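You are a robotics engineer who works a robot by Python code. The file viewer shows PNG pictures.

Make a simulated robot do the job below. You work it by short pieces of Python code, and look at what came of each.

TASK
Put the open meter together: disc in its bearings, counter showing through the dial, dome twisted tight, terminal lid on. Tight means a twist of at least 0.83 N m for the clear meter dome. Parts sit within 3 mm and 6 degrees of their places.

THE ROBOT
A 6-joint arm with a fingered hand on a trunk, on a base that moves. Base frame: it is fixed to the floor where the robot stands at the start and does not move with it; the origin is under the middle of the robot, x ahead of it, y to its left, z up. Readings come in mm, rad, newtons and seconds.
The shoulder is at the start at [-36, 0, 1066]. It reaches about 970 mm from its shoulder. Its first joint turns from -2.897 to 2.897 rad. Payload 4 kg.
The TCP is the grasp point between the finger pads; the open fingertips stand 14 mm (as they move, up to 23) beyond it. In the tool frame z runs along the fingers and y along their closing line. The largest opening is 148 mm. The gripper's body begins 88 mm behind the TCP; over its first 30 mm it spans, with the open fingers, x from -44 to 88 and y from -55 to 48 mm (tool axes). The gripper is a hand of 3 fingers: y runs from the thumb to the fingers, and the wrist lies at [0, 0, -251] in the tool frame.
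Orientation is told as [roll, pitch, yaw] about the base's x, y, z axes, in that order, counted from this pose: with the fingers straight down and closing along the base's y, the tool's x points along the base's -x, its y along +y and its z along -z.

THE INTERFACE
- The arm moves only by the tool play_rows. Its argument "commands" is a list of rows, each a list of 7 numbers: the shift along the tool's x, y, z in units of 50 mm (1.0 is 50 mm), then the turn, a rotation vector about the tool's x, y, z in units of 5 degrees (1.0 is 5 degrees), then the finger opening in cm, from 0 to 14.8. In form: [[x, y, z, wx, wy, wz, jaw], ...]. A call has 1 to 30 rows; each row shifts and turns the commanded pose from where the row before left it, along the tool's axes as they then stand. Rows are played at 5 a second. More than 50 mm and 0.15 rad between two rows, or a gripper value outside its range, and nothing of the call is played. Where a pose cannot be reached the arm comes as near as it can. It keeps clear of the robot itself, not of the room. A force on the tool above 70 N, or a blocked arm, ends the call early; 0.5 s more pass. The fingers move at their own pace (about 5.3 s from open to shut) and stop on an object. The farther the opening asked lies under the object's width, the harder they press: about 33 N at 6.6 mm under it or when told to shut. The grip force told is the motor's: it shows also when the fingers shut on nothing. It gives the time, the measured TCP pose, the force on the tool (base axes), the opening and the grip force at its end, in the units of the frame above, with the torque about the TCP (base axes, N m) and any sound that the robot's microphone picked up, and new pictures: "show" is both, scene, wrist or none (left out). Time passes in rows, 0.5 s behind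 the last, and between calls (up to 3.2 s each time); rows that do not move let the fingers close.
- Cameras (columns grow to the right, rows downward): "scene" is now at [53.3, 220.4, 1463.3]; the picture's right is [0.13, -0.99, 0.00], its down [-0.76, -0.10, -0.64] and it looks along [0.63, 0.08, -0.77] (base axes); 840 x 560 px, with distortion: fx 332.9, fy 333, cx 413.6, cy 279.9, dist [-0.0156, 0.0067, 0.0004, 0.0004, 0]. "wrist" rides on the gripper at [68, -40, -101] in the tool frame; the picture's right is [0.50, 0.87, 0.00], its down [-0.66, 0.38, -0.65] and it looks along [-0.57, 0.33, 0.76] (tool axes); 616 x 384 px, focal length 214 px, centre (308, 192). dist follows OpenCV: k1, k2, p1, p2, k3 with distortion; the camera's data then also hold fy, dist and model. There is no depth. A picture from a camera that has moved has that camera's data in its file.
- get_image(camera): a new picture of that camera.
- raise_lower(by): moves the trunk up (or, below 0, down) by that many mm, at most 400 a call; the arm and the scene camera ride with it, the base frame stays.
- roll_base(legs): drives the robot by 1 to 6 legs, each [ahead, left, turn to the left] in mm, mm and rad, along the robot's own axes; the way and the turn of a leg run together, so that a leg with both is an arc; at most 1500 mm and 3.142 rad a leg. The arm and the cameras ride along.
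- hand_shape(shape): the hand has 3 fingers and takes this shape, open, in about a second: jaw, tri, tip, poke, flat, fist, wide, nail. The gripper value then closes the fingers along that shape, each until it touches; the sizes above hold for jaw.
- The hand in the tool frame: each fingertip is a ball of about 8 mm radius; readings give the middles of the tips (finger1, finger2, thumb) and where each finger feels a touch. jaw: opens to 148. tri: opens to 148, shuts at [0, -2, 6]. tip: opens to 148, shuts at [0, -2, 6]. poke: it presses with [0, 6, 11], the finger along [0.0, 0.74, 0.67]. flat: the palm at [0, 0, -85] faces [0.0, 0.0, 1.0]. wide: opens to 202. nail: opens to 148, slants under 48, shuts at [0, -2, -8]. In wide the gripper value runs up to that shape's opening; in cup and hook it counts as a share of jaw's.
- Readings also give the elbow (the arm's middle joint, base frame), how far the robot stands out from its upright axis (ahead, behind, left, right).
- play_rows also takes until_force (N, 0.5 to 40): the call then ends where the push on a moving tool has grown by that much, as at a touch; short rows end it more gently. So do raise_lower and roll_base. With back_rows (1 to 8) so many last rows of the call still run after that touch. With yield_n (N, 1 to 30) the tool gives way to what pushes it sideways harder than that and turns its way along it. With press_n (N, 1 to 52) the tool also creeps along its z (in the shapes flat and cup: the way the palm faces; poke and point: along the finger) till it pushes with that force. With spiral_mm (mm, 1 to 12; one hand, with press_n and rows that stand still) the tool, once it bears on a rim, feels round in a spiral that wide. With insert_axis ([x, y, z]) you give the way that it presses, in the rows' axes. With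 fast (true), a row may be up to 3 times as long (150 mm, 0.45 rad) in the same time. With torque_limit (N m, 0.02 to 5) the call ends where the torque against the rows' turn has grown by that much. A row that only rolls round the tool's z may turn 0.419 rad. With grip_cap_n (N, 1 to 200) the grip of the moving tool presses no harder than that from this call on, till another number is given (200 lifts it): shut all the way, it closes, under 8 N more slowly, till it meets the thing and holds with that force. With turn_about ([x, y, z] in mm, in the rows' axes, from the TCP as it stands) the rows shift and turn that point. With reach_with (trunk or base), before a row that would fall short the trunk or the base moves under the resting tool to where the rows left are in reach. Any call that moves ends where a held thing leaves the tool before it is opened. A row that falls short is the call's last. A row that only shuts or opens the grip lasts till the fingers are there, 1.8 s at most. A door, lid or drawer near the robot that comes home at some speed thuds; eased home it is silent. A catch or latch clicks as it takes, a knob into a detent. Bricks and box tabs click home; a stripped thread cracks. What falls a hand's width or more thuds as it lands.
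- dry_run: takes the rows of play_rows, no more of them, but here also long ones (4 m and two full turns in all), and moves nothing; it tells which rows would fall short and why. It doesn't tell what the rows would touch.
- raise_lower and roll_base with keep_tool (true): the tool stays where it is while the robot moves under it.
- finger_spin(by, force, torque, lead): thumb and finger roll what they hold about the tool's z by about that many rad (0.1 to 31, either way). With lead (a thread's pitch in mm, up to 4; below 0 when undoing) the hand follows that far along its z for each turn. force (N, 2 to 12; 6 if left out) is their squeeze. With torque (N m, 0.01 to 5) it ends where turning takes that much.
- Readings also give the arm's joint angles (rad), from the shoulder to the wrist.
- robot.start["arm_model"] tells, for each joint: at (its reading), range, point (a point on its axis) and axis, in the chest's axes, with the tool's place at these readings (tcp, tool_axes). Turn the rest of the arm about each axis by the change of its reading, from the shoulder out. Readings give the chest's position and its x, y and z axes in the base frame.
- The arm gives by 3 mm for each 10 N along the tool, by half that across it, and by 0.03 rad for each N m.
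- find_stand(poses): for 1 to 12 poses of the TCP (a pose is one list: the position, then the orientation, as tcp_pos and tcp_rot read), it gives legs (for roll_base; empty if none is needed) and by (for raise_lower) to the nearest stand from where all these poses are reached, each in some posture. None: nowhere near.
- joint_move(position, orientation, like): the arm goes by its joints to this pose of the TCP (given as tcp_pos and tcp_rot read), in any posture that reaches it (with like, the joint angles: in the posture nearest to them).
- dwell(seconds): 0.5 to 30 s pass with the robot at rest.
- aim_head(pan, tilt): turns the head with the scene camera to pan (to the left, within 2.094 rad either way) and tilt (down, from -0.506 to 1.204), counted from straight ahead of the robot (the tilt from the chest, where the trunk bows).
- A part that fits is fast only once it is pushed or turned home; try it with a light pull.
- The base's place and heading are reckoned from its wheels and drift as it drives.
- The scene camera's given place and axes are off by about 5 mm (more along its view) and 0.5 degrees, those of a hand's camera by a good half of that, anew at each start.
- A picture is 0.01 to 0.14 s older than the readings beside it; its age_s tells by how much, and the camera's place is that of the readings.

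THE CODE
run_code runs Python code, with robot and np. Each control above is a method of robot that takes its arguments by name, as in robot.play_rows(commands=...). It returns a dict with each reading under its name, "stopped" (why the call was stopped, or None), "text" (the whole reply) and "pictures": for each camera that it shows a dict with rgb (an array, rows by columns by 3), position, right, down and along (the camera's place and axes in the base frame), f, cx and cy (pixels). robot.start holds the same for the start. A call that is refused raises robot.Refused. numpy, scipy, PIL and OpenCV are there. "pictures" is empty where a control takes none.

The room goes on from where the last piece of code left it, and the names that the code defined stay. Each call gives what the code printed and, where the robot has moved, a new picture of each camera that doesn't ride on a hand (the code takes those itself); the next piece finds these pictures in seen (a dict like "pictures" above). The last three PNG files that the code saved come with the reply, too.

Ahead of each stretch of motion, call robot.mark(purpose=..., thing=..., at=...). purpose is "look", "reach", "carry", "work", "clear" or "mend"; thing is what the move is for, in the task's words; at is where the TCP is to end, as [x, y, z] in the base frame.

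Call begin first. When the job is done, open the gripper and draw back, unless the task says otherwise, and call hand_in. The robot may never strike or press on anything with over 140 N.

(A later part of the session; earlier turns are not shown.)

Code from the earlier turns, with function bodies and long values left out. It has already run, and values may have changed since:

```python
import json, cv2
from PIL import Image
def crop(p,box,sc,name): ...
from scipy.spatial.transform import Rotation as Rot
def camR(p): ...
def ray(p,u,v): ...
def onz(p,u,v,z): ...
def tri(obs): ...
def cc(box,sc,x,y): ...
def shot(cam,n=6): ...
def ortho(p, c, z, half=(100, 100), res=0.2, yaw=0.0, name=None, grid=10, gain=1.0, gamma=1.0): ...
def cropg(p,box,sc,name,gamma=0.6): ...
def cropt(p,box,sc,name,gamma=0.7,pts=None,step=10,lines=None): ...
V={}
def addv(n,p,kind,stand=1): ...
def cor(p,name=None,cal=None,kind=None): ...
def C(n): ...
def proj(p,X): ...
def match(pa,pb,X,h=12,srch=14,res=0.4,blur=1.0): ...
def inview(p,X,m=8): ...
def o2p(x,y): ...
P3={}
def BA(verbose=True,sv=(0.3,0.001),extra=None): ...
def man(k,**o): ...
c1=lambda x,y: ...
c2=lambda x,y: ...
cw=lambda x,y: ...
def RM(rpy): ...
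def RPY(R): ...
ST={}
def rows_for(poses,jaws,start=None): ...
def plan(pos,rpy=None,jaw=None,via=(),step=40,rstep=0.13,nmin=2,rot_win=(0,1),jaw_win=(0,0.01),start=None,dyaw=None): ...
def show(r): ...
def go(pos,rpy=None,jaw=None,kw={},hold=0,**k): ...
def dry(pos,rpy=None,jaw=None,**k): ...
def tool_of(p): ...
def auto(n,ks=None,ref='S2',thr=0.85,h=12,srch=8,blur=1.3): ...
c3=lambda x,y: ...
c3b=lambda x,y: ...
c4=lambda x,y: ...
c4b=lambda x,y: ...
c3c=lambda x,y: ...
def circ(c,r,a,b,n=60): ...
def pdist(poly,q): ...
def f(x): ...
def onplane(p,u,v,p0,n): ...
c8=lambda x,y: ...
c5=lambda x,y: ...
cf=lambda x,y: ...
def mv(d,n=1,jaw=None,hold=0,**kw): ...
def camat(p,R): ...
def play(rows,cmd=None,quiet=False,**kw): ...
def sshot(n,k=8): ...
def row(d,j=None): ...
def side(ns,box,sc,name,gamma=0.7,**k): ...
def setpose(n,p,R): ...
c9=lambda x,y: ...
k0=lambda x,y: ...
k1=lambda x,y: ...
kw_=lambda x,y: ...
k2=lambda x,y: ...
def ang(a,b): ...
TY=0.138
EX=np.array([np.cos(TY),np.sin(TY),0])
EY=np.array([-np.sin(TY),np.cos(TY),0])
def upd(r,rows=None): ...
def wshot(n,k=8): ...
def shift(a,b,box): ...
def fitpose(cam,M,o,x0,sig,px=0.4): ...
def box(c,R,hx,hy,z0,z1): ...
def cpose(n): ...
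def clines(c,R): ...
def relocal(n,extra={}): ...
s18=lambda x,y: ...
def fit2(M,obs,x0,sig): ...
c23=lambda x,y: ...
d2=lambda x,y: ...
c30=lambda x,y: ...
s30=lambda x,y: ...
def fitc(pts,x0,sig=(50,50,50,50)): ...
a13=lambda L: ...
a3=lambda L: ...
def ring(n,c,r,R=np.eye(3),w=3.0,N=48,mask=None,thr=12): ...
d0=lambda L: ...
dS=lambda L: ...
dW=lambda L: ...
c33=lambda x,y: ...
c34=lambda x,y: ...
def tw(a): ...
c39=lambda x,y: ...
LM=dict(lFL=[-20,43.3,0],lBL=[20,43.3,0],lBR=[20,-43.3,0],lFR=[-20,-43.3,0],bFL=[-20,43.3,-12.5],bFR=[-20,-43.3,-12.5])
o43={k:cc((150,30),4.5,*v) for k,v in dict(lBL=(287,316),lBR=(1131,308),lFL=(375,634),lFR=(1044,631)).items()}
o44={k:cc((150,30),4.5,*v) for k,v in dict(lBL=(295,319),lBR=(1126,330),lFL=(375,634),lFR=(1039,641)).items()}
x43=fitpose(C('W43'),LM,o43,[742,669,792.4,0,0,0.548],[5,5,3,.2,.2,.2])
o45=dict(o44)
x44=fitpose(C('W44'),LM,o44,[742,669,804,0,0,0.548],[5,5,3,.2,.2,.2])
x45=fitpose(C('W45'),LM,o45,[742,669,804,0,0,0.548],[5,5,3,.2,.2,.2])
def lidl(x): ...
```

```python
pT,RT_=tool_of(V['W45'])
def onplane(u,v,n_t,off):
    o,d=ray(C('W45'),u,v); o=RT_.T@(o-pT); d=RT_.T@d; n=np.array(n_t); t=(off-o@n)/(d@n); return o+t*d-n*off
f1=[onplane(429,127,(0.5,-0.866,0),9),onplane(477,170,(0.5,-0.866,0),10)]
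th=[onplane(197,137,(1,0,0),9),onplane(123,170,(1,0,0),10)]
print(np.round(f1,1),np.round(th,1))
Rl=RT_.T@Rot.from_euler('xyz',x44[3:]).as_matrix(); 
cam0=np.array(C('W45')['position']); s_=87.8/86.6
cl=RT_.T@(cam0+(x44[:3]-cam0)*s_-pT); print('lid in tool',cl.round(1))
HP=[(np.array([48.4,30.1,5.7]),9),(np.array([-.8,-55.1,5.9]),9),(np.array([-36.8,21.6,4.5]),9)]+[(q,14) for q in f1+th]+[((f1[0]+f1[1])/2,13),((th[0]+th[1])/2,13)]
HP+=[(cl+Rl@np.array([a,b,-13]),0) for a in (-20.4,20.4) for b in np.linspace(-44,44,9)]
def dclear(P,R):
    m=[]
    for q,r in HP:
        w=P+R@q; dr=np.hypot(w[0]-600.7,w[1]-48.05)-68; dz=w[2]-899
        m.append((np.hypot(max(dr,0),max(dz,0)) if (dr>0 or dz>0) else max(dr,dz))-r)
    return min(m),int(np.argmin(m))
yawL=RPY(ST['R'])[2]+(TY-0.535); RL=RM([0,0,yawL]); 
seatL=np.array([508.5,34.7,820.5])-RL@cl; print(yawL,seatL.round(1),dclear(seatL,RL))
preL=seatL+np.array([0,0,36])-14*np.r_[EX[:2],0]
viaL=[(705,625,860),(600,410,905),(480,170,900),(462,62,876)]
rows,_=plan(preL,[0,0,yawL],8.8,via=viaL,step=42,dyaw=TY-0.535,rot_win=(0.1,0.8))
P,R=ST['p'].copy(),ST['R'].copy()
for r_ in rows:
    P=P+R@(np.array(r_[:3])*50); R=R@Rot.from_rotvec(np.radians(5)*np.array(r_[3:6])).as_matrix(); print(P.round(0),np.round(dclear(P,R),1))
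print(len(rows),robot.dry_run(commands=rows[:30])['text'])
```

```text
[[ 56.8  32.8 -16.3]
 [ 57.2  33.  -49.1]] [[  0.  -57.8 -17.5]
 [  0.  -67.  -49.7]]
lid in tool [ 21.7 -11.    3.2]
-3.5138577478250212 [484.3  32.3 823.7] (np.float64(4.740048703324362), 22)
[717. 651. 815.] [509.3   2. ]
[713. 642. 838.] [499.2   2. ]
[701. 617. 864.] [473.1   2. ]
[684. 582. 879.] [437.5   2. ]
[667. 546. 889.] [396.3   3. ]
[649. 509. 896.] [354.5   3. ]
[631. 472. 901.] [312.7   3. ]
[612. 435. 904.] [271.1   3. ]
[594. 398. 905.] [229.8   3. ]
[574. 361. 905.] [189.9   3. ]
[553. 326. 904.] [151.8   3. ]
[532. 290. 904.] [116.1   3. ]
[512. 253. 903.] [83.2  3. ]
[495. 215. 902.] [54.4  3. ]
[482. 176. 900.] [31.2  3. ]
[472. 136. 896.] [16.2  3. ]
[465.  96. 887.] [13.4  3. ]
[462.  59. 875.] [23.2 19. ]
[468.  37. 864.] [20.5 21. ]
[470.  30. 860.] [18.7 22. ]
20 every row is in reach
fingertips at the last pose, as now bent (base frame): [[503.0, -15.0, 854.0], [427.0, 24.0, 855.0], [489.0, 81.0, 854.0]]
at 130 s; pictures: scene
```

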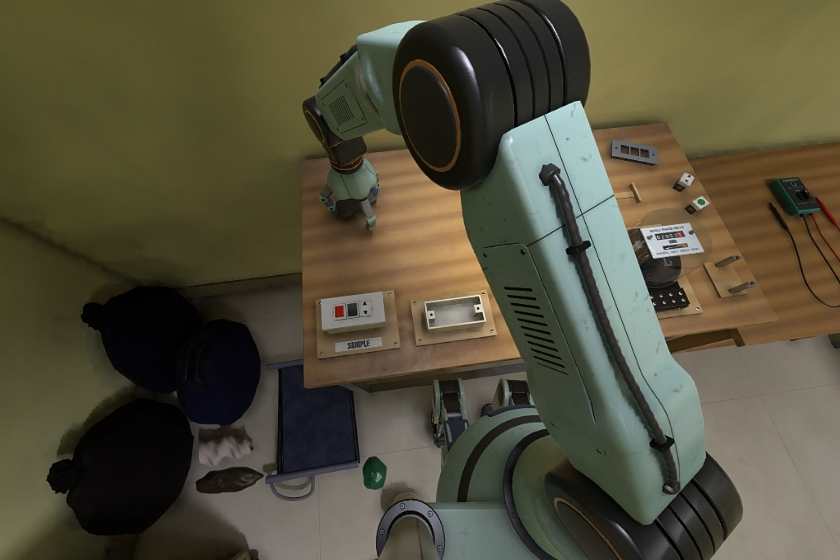

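```python
robot.mark(purpose='carry',thing='terminal lid',at=[484,32,823])
viaL=[(705,625,860),(595,410,905),(472,170,902),(457,64,877)]
r=go(preL,[0,0,yawL],8.8,via=viaL,step=36,dyaw=TY-0.535,rot_win=(0.1,0.8))
wshot('W46',8); sshot('S46')
tk=[k for k in P3 if k[:2] in('tA','tB','tc')]
cropt(C('W46'),(150,20,460,240),4.5,'a.png',gamma=0.7,pts=[P3[k] for k in tk])
cropt(C('S46'),(590,190,750,350),6,'b.png',gamma=0.7,pts=[P3[k] for k in tk])
Image.fromarray(V['W46']['rgb'].astype(np.uint8)).resize((1232,768)).save('c.png')
```

```text
23 rows
meas [470.1  29.3 859.9] [ 0.0024 -0.0006  2.7666] cmd [470.4  30.4 859.7] [0.     0.     2.7693] err [-0.3 -1.2  0.2]
time_s: 134.8 | tcp_pos: [469.5, 29.4, 860.0] | tcp_rot: [0.002, -0.001, 2.765] | ft_force: [-0.3, -0.2, 0.3] | torque: [0.03, 0.02, 0.01] | finger_gap: 88.0 | finger_force: 6.2 | fingertips: [[48.4, 30.1, 5.7], [-36.1, 21.1, 4.9], [0.3, -55.8, 6.1]] | touch: [[45.9, 25.2, 5.4], -, [3.6, -50.1, 4.6]] | joint angles: [0.897, 0.302, 0.0, 2.22, 0.267, 0.527, 0.822] | joints allow a turn about the tool's z of: [2.094, -3.84] | trunk travel left (down, up): [-218.0, 98.0] | chest position: [193.8, 326.1, 1072.4] | stopped: None
at 135 s; pictures: scene, a.png, b.png, c.png
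```

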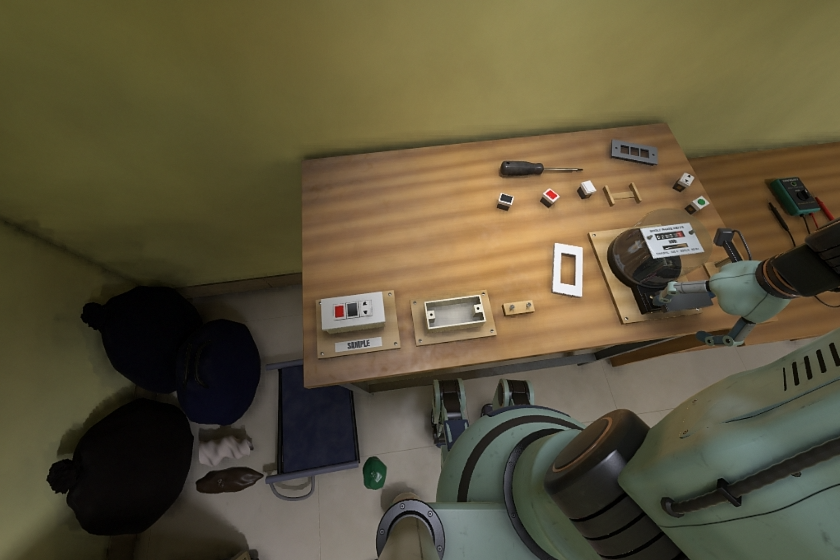

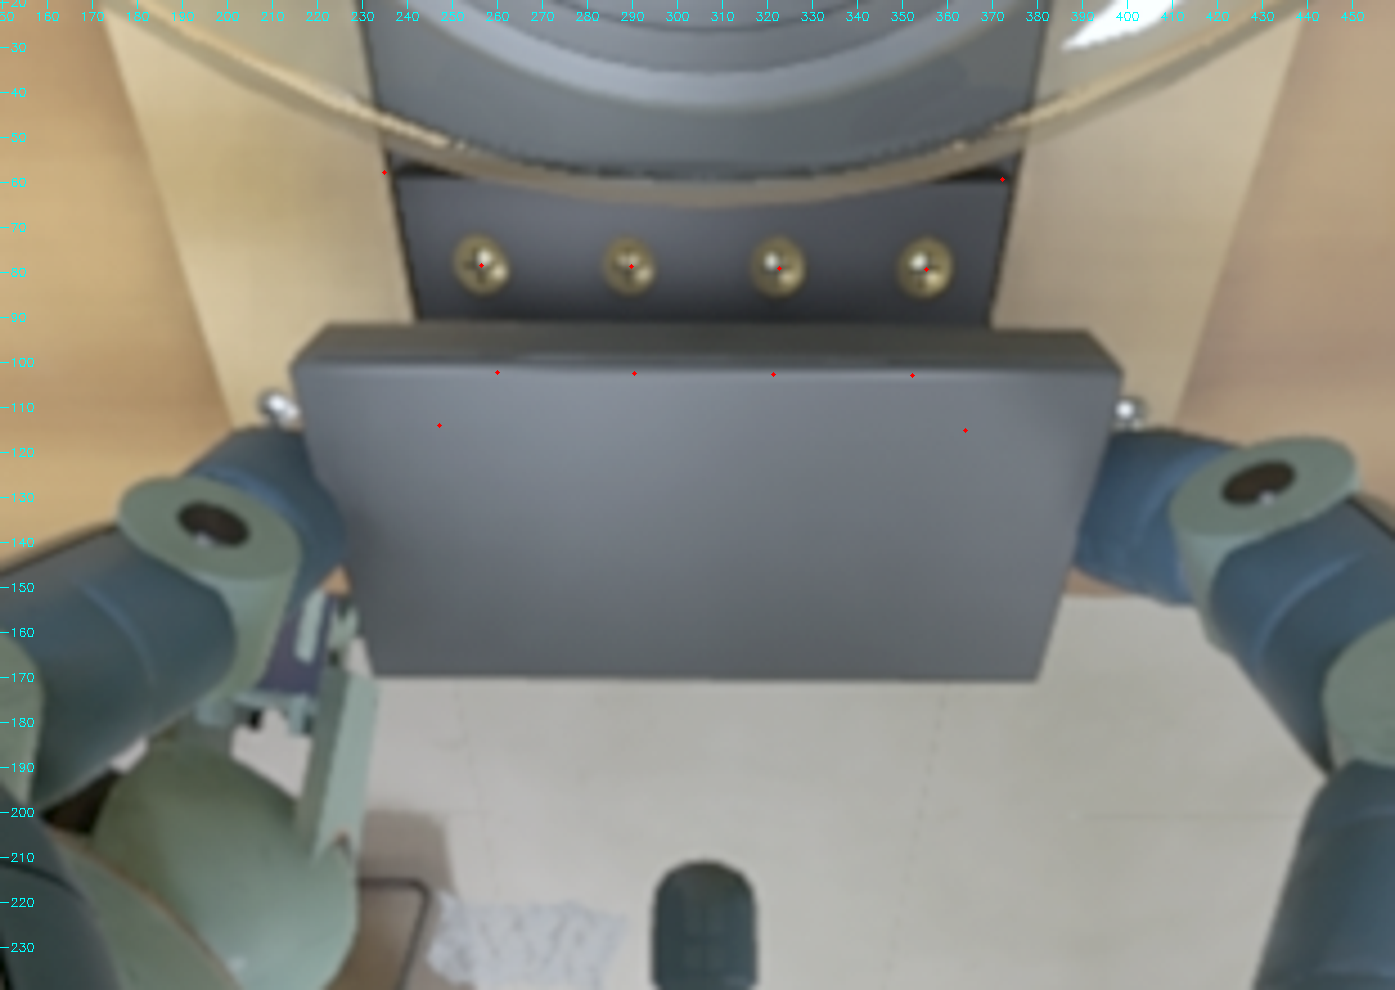

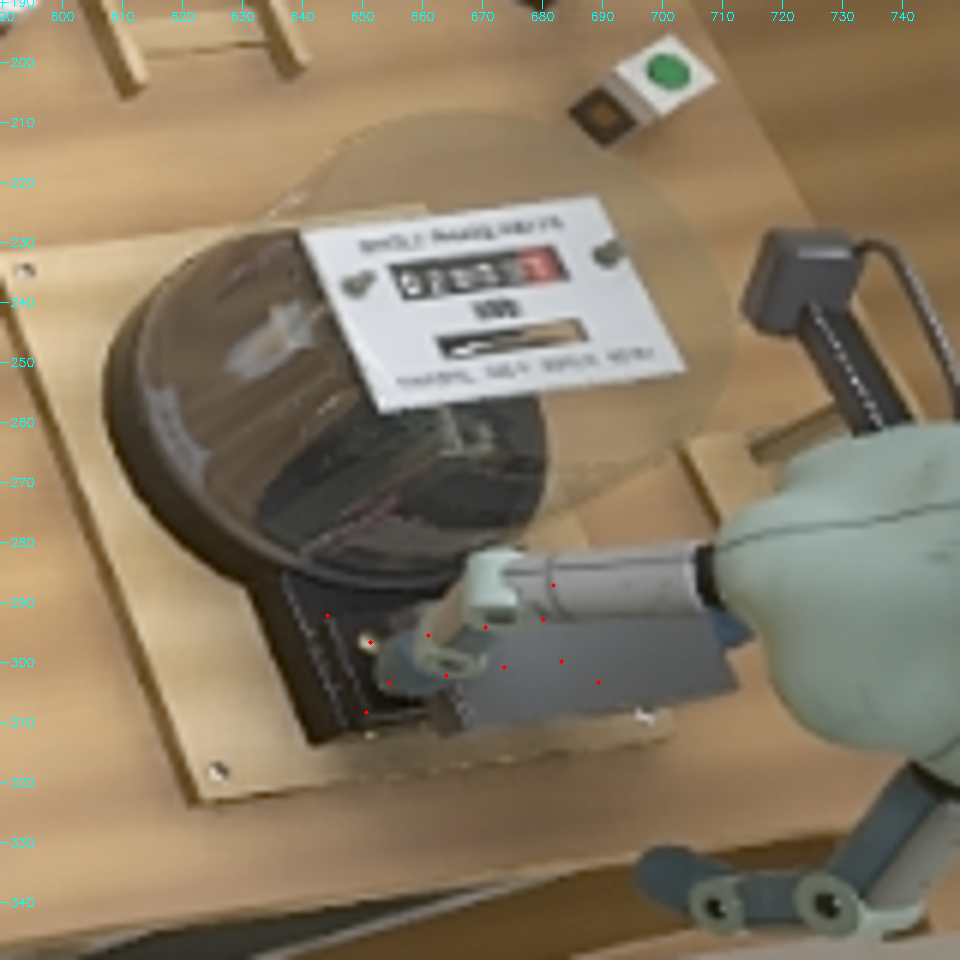

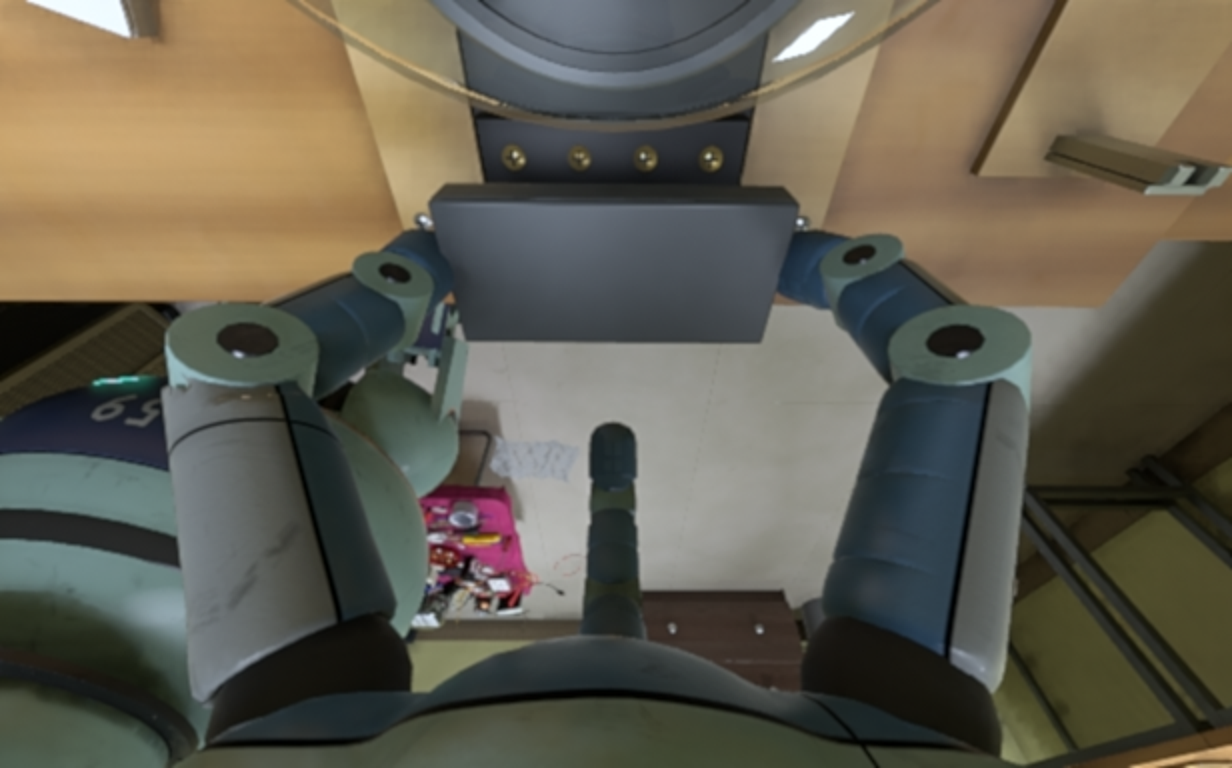

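```python
B=(150,20)
o46={k:cc(B,4.5,*v) for k,v in dict(lBL=(290,365),lBR=(1125,372),lFL=(371,676),lFR=(1038,681),bBL=(327,323),bBR=(1087,330)).items()}
LM2={'lFL':[-20.3,43.9,0],'lBL':[20.3,43.9,0],'lBR':[20.3,-43.9,0],'lFR':[-20.3,-43.9,0],'bBL':[20.3,43.9,-14],'bBR':[20.3,-43.9,-14]}
xl=fitpose(C('W46'),LM2,o46,[494,33,856,0,0,TY],[5,5,3,.2,.2,.2])
BM={'tB1':[7,30.3,1.2],'tB2':[7,10.1,1.2],'tB3':[7,-10.1,1.2],'tB4':[7,-30.3,1.2],'cL':[17,40.2,0],'cR':[17,-40.2,0]}
ob={k:cc(B,4.5,*v) for k,v in dict(tB1=(481,265),tB2=(629,266),tB3=(777,266),tB4=(925,267),cL=(397,178),cR=(1010,182)).items()}
xb=fitpose(C('W46'),BM,ob,[508,34.2,815.6,0,0,TY],[5,5,1,.003,.003,.05])
def lid2(x): return box(x[:3],Rot.from_euler('xyz',x[3:]).as_matrix(),20.3,43.9,-14,0)
cropt(C('W46'),(200,40,420,180),6.5,'a.png',gamma=0.7,lines=lid2(xl)+box(xb[:3],Rot.from_euler('xyz',xb[3:]).as_matrix(),17,40.2,-8,0))
cropt(C('W46'),(200,40,420,180),6.5,'b.png',gamma=0.7)
print(tool_of(V['W46'])[0],ST['p'],ST['pm'])
d=xb[:3]-xl[:3]; print(d, d[:2]@EX[:2], d[:2]@EY[:2], xb[5]-xl[5])
print(np.array([600.7,48.05])@EY[:2], xb[:2]@EY[:2], (np.array([600.7,48.05])-xb[:2])@EX[:2])
```

```text
[494.53  31.87 856.75] [ 0.0013 -0.0183  0.1379] res [-0.3 -0.2  0.1 -0.   0.9  0.7 -0.6  0.4  0.1 -0.4 -0.1 -0.3]
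[507.77  34.39 815.08] [-0.0002  0.0001  0.1431] res [ 0.1 -0.   0.1 -0.1  0.1  0.1 -0.   0.1 -0.3 -0.   0.  -0.1]
[470.14055789  29.25583346 859.86318717] [470.14055789  29.25583346 859.86318717] [470.14055789  29.25583346 859.86318717]
[ 13.23671169   2.52344902 -41.67457751] 13.458003337612379 0.6785849556176061 0.005107158866422823
-35.04054307232885 -35.78734468546854 93.92993930493326
at 135 s; pictures: a.png, b.png
```

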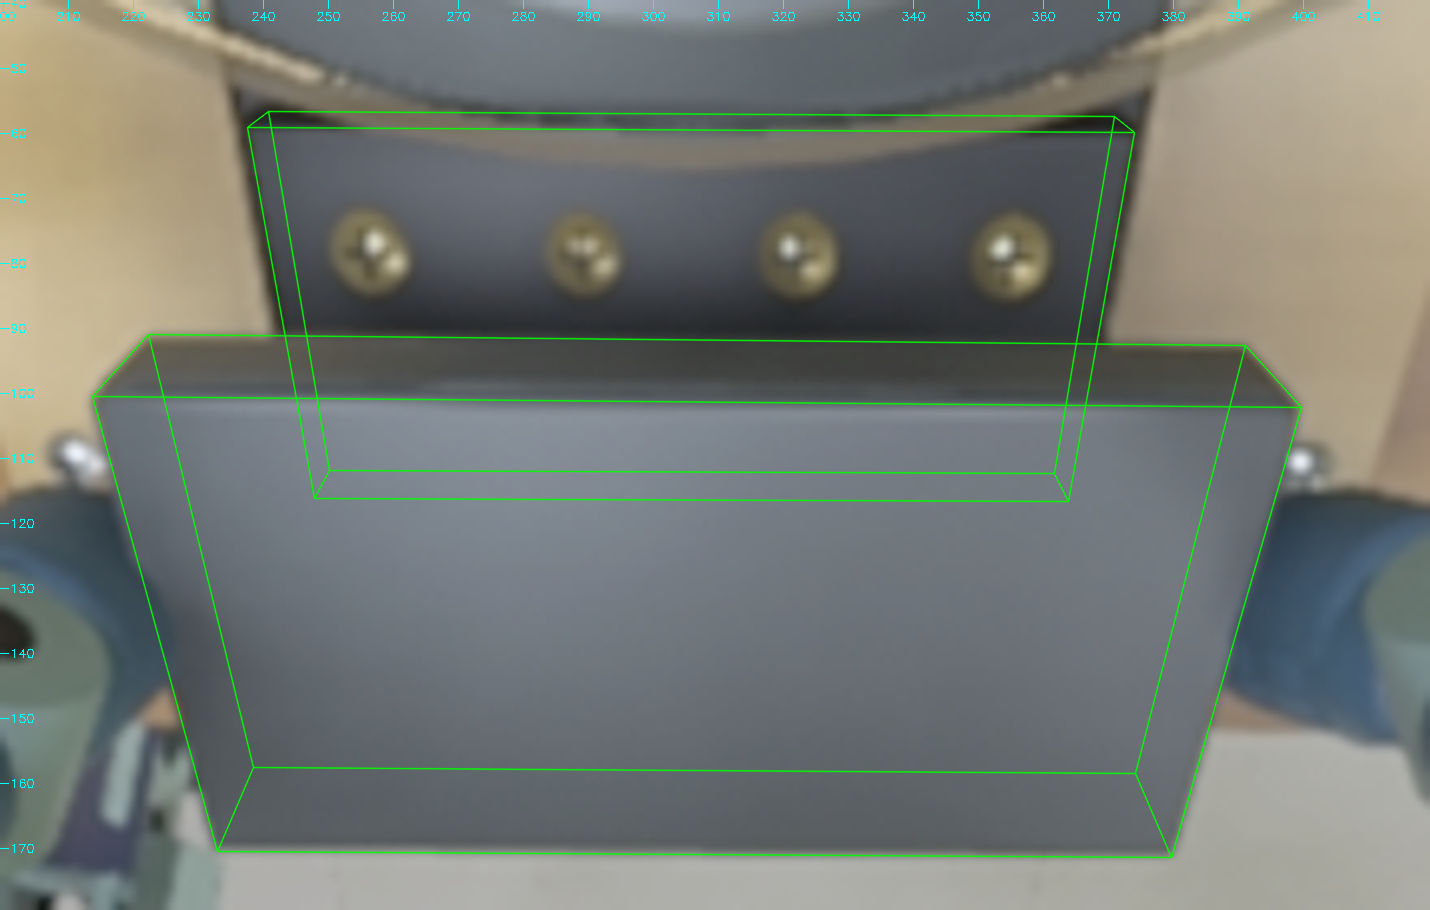

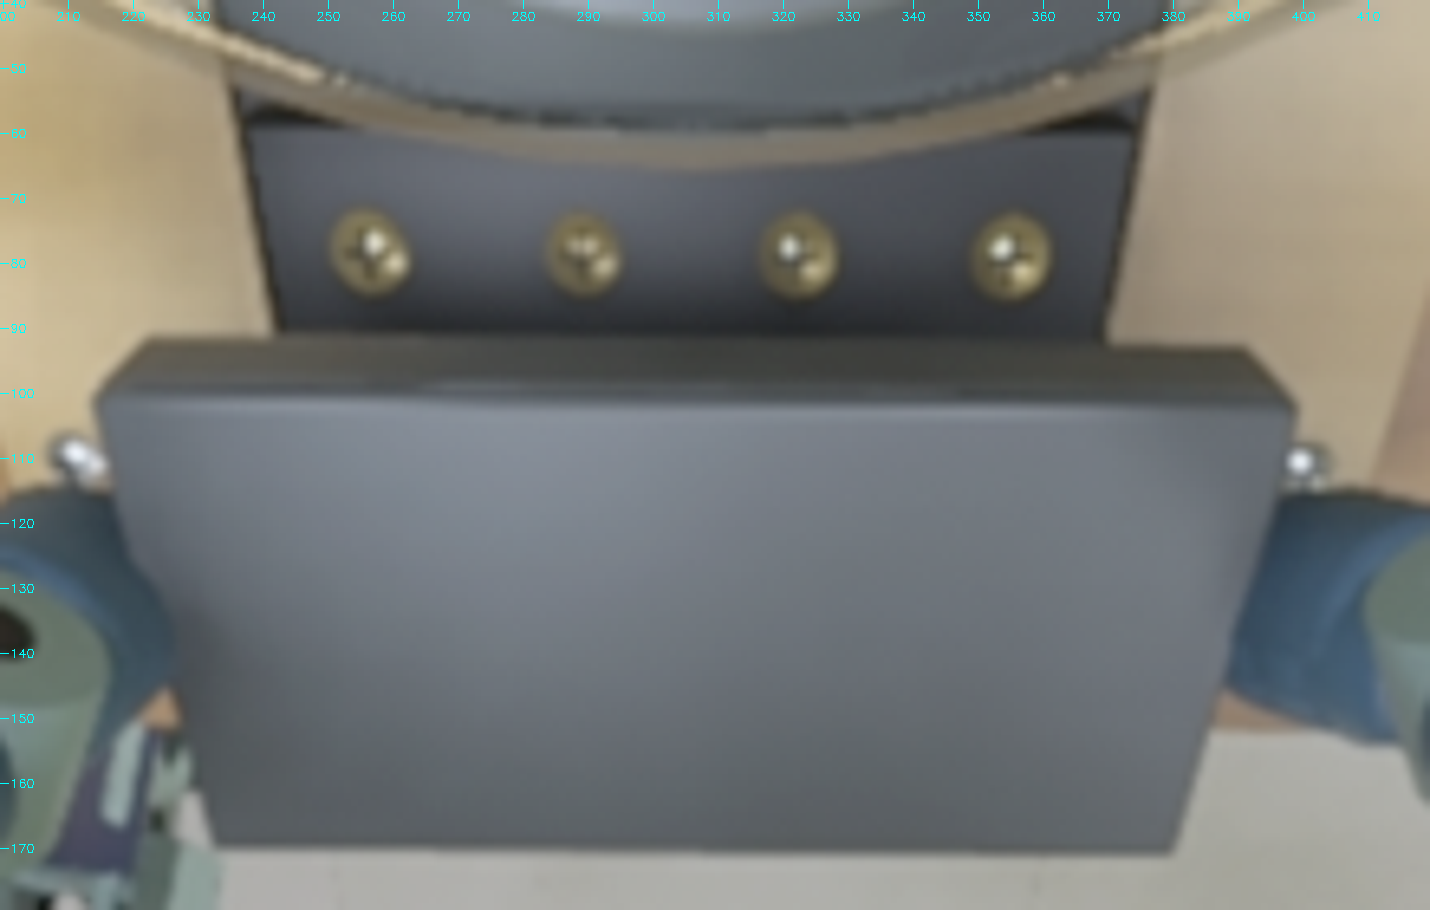

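```python
p0=ST['p'].copy()
tgt=p0+np.array([d[0],d[1]+0.1,-23.5])
r=go(tgt,[0,0,RPY(ST['R'])[2]+0.002],8.8,via=[p0+np.array([d[0]*0.75,d[1]*0.75,-12])],step=8)
wshot('W47',8); sshot('S47')
blk=box(xb[:3],Rot.from_euler('xyz',xb[3:]).as_matrix(),17,40.2,-8,0)
xl2=xl.copy(); xl2[:3]+=ST['p']-p0
cropt(C('W47'),(180,10,440,190),5.5,'a.png',gamma=0.7,lines=blk+lid2(xl2))
cropt(C('W47'),(180,10,440,190),5.5,'b.png',gamma=0.7)
cropt(C('S47'),(620,260,720,330),12,'c.png',gamma=0.6)
```

```text
6 rows
meas [482.1  31.6 838.4] [ 0.0028 -0.0007  2.7664] cmd [483.4  31.9 836.4] [0.     0.     2.7713] err [-1.3 -0.3  2. ]
time_s: 136.5 | tcp_pos: [482.0, 32.0, 838.6] | tcp_rot: [0.002, 0.0, 2.765] | ft_force: [0.9, 0.6, 0.2] | torque: [0.01, 0.01, -0.02] | finger_gap: 88.1 | finger_force: 6.4 | fingertips: [[48.4, 30.1, 5.7], [-36.3, 21.2, 6.8], [0.3, -55.8, 6.1]] | touch: [[45.2, 24.6, 5.6], -, [2.8, -51.5, 4.8]] | joint angles: [0.86, 0.363, 0.0, 2.204, 0.283, 0.475, 0.838] | joints allow a turn about the tool's z of: [2.094, -3.84] | trunk travel left (down, up): [-218.0, 98.0] | chest position: [193.9, 326.0, 1072.4] | stopped: None
at 137 s; pictures: scene, a.png, b.png, c.png
```

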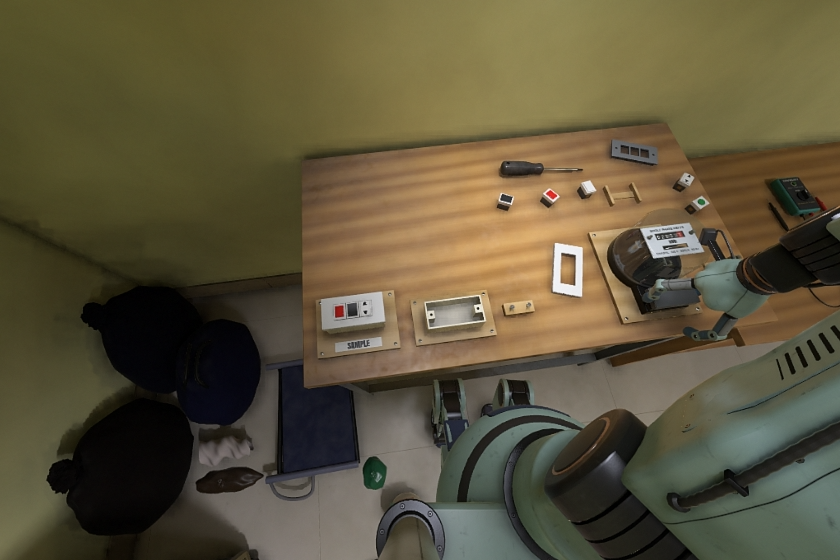

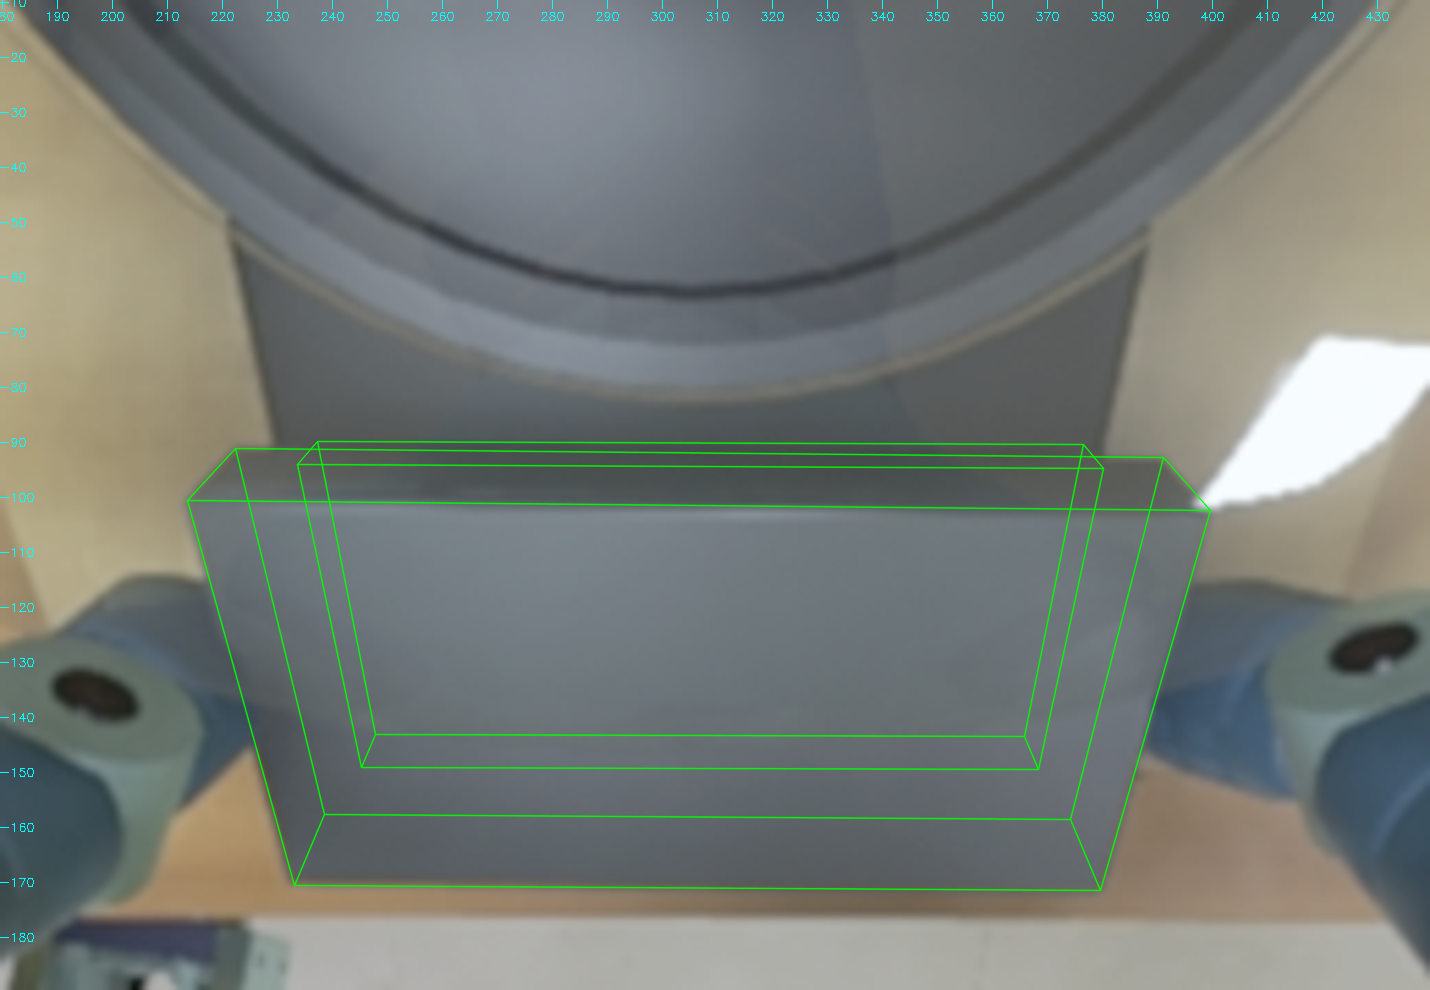

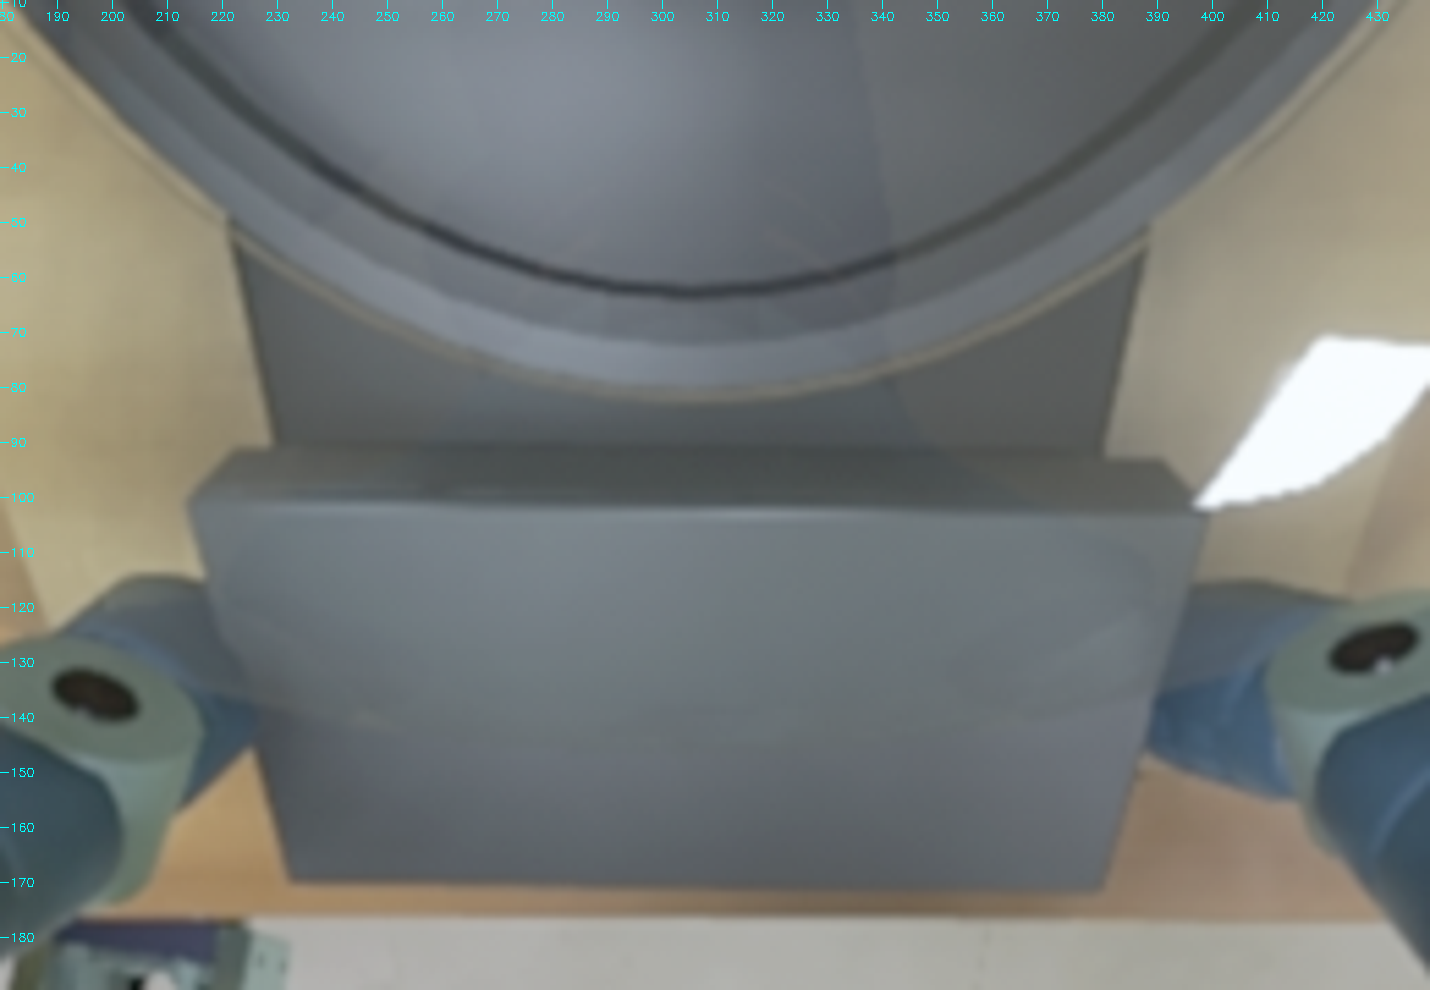

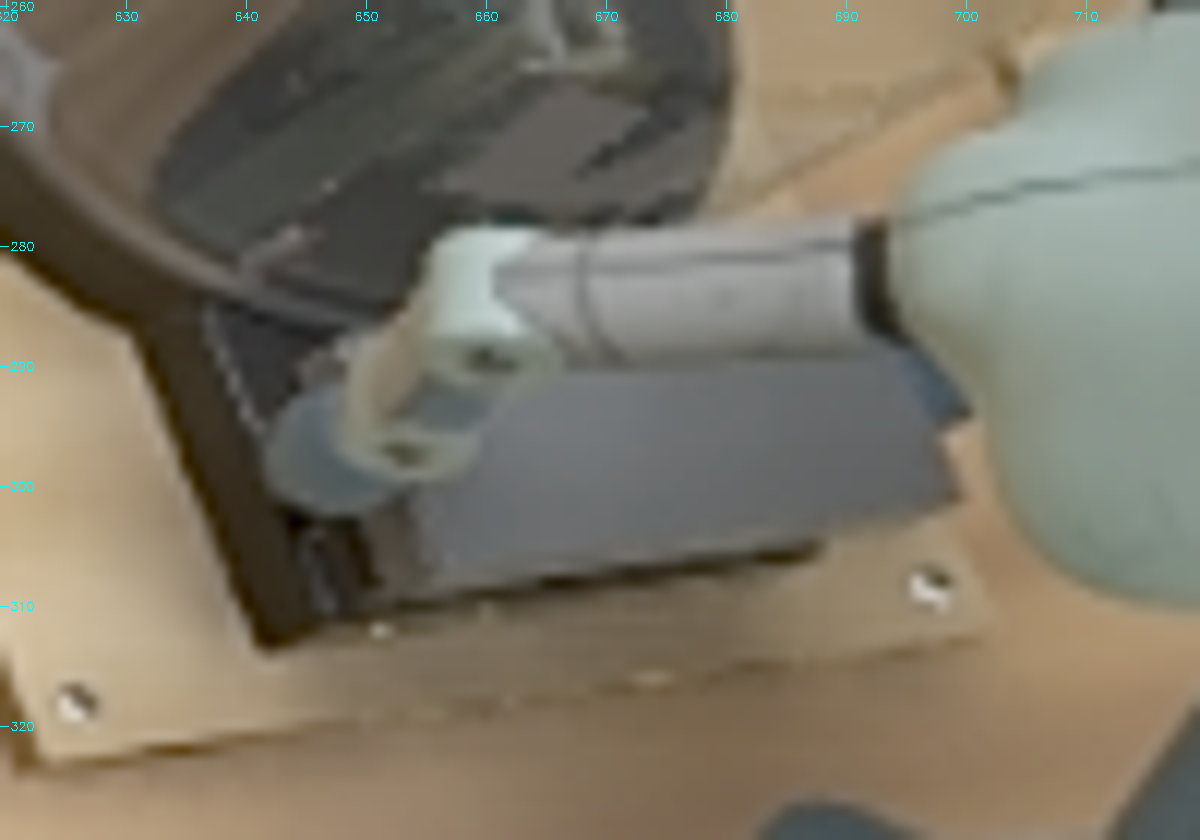

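```python
print(ST['p'],ST['pm'])
def warp_to(src,dst,z):
    cs,cd=C(src),C(dst)
    uv=np.array([[50,20],[560,20],[560,250],[50,250]],np.float32)
    X=np.array([onz(cd,u,v,z) for u,v in uv]); H=cv2.getPerspectiveTransform(proj(cs,X).astype(np.float32),uv)
    return cv2.warpPerspective(cs['rgb'].astype(np.float32),H,(616,384),flags=cv2.INTER_CUBIC)
ims=[]
for z in (779.4,807.5):
    w=warp_to('W46','W47',z); g=V['W47']['rgb'].astype(np.float32)
    m=np.stack([w.mean(2),g.mean(2),g.mean(2)],-1); ims.append(m[:230])
Image.fromarray(np.clip(np.vstack(ims)*1.3,0,255).astype(np.uint8)).resize((1540,1150),Image.BICUBIC).save('a.png')
Image.fromarray(V['W47']['rgb'].astype(np.uint8)).resize((1232,768)).save('c.png')
def edge_v(n,u0,u1,v0,v1,ch=None):
    im=V[n]['rgb'].astype(float); g=(im.mean(2) if ch is None else im[...,ch])[v0:v1,u0:u1].mean(1); dd=np.abs(np.diff(g)); i=dd.argmax(); s=slice(max(i-2,0),i+3); return (u0+u1-1)/2, v0+.5+(np.arange(len(dd))[s]*dd[s]).sum()/dd[s].sum()
def edge_u(n,u0,u1,v0,v1,ch=0):
    im=V[n]['rgb'].astype(float); g=im[...,ch][v0:v1,u0:u1].mean(0); dd=np.abs(np.diff(g)); i=dd.argmax(); s=slice(max(i-2,0),i+3); return u0+.5+(np.arange(len(dd))[s]*dd[s]).sum()/dd[s].sum(),(v0+v1-1)/2
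for n,v in (('W46',151),('W47',176)):
    for u0,u1 in((5,30),(30,55)):
        q=edge_v(n,u0,u1,v-6,v+6); X=onz(C(n),*q,779.4); print(n,np.round(q,2),(X[:2]-xb[:2])@EX[:2])
for n,vs in (('W46',(30,75,85)),('W47',(65,75,85))):
    for v in vs:
        a=onz(C(n),*edge_u(n,215,246,v-1,v+2),807.5); b=onz(C(n),*edge_u(n,366,390 if n=='W47' else 384,v-1,v+2),807.5); print(n,v,((a[:2]-xb[:2])@EY[:2]).round(2),((b[:2]-xb[:2])@EY[:2]).round(2))
```

```text
[482.72211139  31.74275981 837.36674308] [482.0669532   31.60623714 838.37029899]
W46 [ 17.   150.03] -66.20677563490521
W46 [ 42.  150.1] -66.08056910118209
W47 [ 17.   175.48] -66.79016723733093
W47 [ 42.   175.44] -66.5683363638821
W46 30 43.61 -43.29
W46 75 43.55 -43.44
W46 85 43.54 -43.43
W47 65 44.85 -42.36
W47 75 44.92 -42.3
W47 85 44.9 -42.26
at 137 s; pictures: a.png, c.png
```

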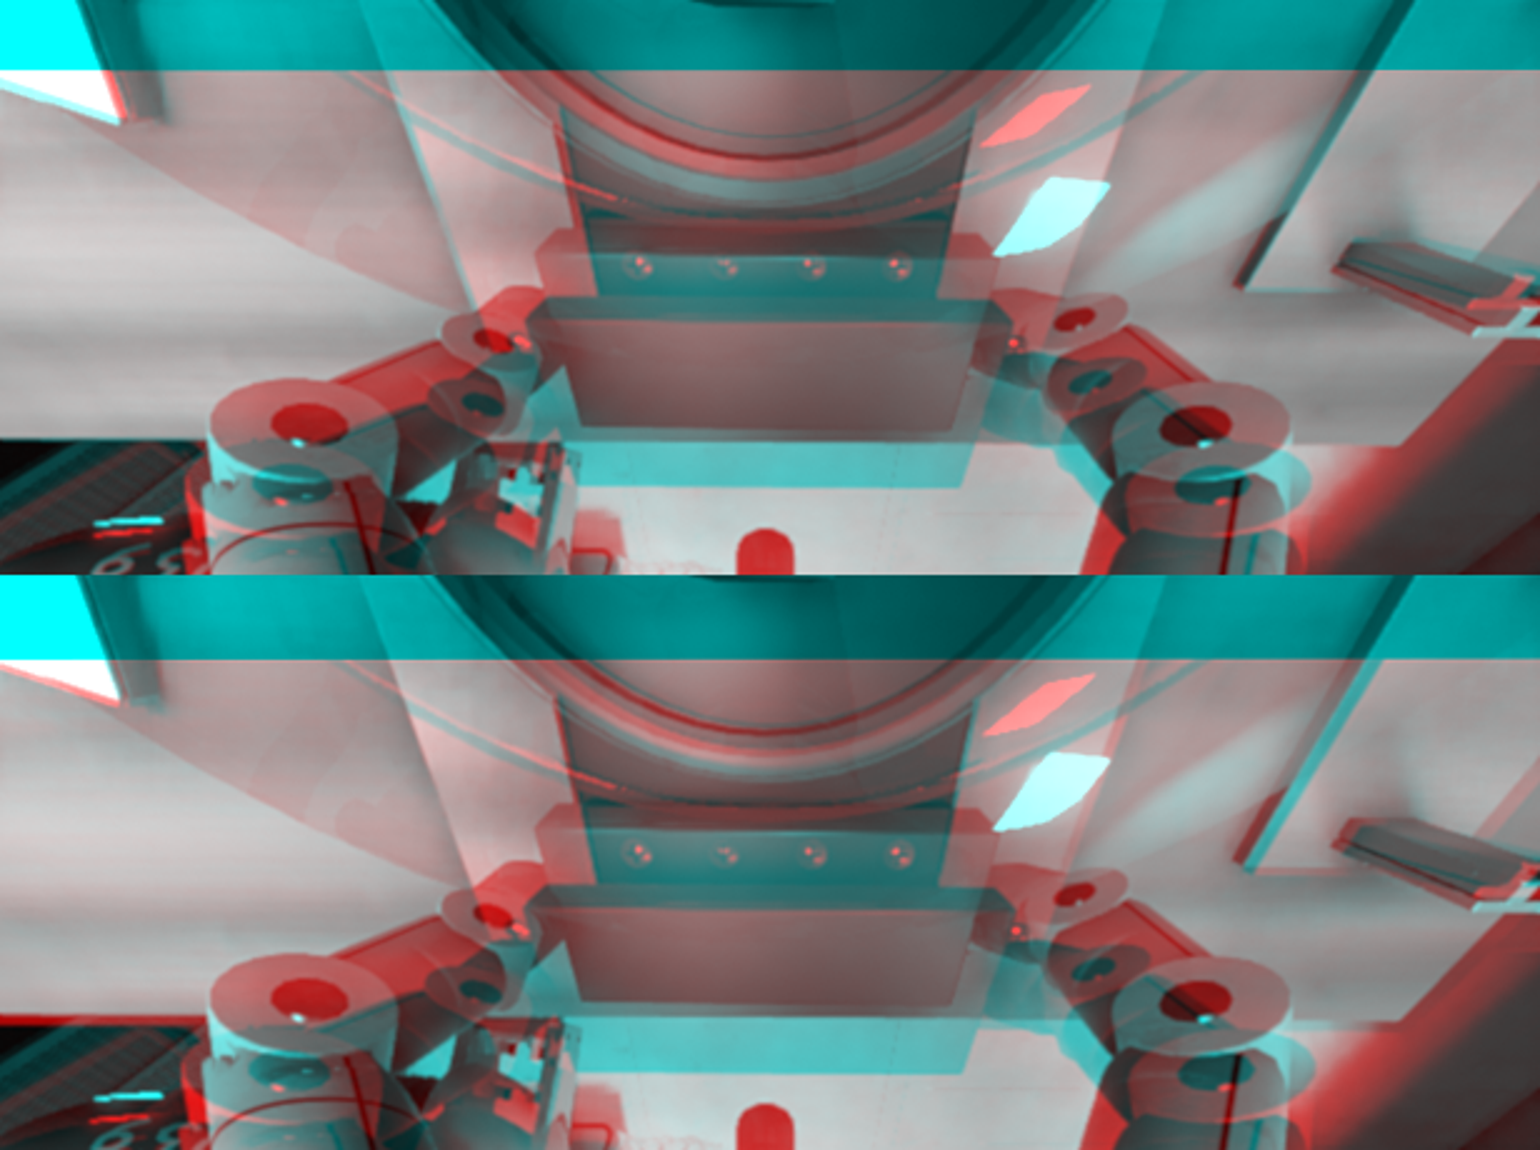

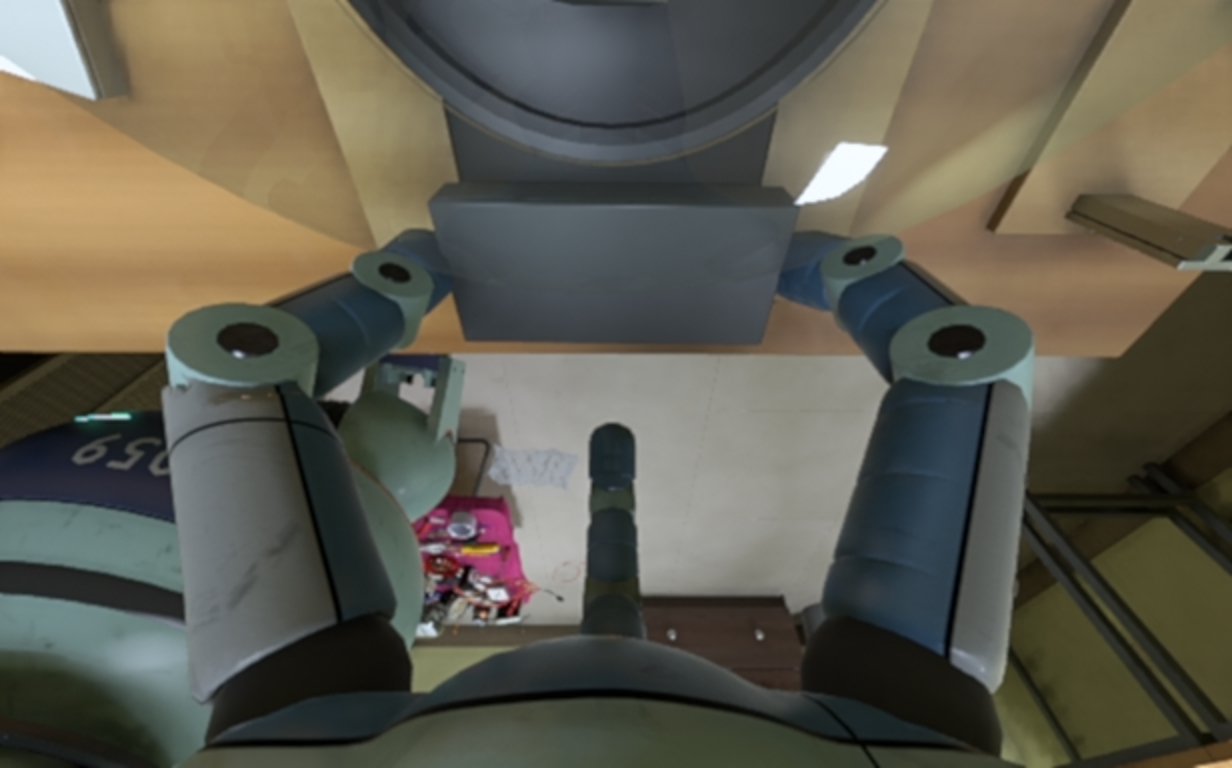

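```python
B=(180,10)
o47={k:cc(B,5.5,*v) for k,v in dict(lBL=(187,501),lBR=(1212,512),lFL=(290,882),lFR=(1103,890),bBL=(233,448),bBR=(1163,458)).items()}
xl3=fitpose(C('W47'),LM2,o47,xl2,[5,5,3,.2,.2,.2])
tb=xb[:2]+1.15*EY[:2]-0.5*EX[:2]; dd=tb-xl3[:2]; print(dd,dd@EX[:2],dd@EY[:2],xb[5]-xl3[5])
assert np.linalg.norm(dd)<2.5
rows=[row([dd[0]*.6,dd[1]*.6,-1]),row([dd[0]*.4,dd[1]*.4,-1.5])]+[row([0,0,-1.5])]*10
rows[0][5]=float(-(xb[5]-xl3[5])*0.8/np.radians(5))
r=play(rows,until_force=3); print(r['text'])
wshot('W48',8); sshot('S48')
cropt(C('W48'),(180,10,440,190),5.5,'b.png',gamma=0.7)
cropt(C('S48'),(620,260,720,330),12,'c.png',gamma=0.6)
```

```text
[507.13  34.41 834.49] [-0.0003 -0.0237  0.1368] res [-0.2 -0.1 -0.1 -0.1  0.5  0.5 -0.5  0.2  0.2 -0.2  0.2 -0.1]
[-0.0221872   1.04590627] 0.12190111024458293 1.039015069235243 0.006219577900597378
meas [482.2  33.8 831.4] [0.0034 0.0005 2.7734] cmd [482.7  32.8 819.9] [0.     0.     2.7763] err [-0.5  1.  11.5]
time_s: 138.4 | tcp_pos: [482.5, 33.9, 832.0] | tcp_rot: [0.004, 0.0, 2.773] | ft_force: [-0.2, -0.3, 1.8] | torque: [-0.09, -0.08, 0.03] | finger_gap: 88.3 | finger_force: 7.4 | fingertips: [[48.9, 29.9, 6.0], [-34.7, 20.8, 4.6], [0.3, -55.8, 6.1]] | touch: [[46.2, 25.0, 6.5], -, [3.2, -50.6, 6.1]] | joint angles: [0.855, 0.375, 0.0, 2.213, 0.295, 0.454, 0.822] | joints allow a turn about the tool's z of: [2.094, -3.84] | trunk travel left (down, up): [-218.0, 98.0] | chest position: [193.9, 326.0, 1072.4] | stopped in row 7: the force on the tool changed by as much as was asked; the commanded pose now lies on the row's line, as far along as the tool got | stopped: stopped in row 7: the force on the tool changed by as much as was asked; the commanded pose now lies on the row's line, as far along as the tool got
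time_s: 138.4
tcp_pos: [482.5, 33.9, 832.0]
tcp_rot: [0.004, 0.0, 2.773]
ft_force: [-0.2, -0.3, 1.8]
torque: [-0.09, -0.08, 0.03]
finger_gap: 88.3
finger_force: 7.4
shape: tri
fingertips: [[48.9, 29.9, 6.0], [-34.7, 20.8, 4.6], [0.3, -55.8, 6.1]]
touch: [[46.2, 25.0, 6.5], -, [3.2, -50.6, 6.1]]
joint angles: [0.855, 0.375, 0.0, 2.213, 0.295, 0.454, 0.822]
elbow: [393.1, 196.7, 1374.5]
joints allow a turn about the tool's z of: [2.094, -3.84]
trunk travel left (down, up): [-218.0, 98.0]
robot x, y, heading: [262.2, 326.8, -0.001]
stands out: [331.0, 304.0, 335.0, 361.0]
chest position: [193.9, 326.0, 1072.4]
chest axes: [[0.9852, -0.0017, -0.1715], [0.0017, 1.0, 0.0], [0.1715, -0.0003, 0.9852]]
head pan, tilt: [-0.002, 1.182]
stopped in row 7: the force on the tool changed by as much as was asked; the commanded pose now lies on the row's line, as far along as the tool got
at 138 s; pictures: scene, b.png, c.png
```

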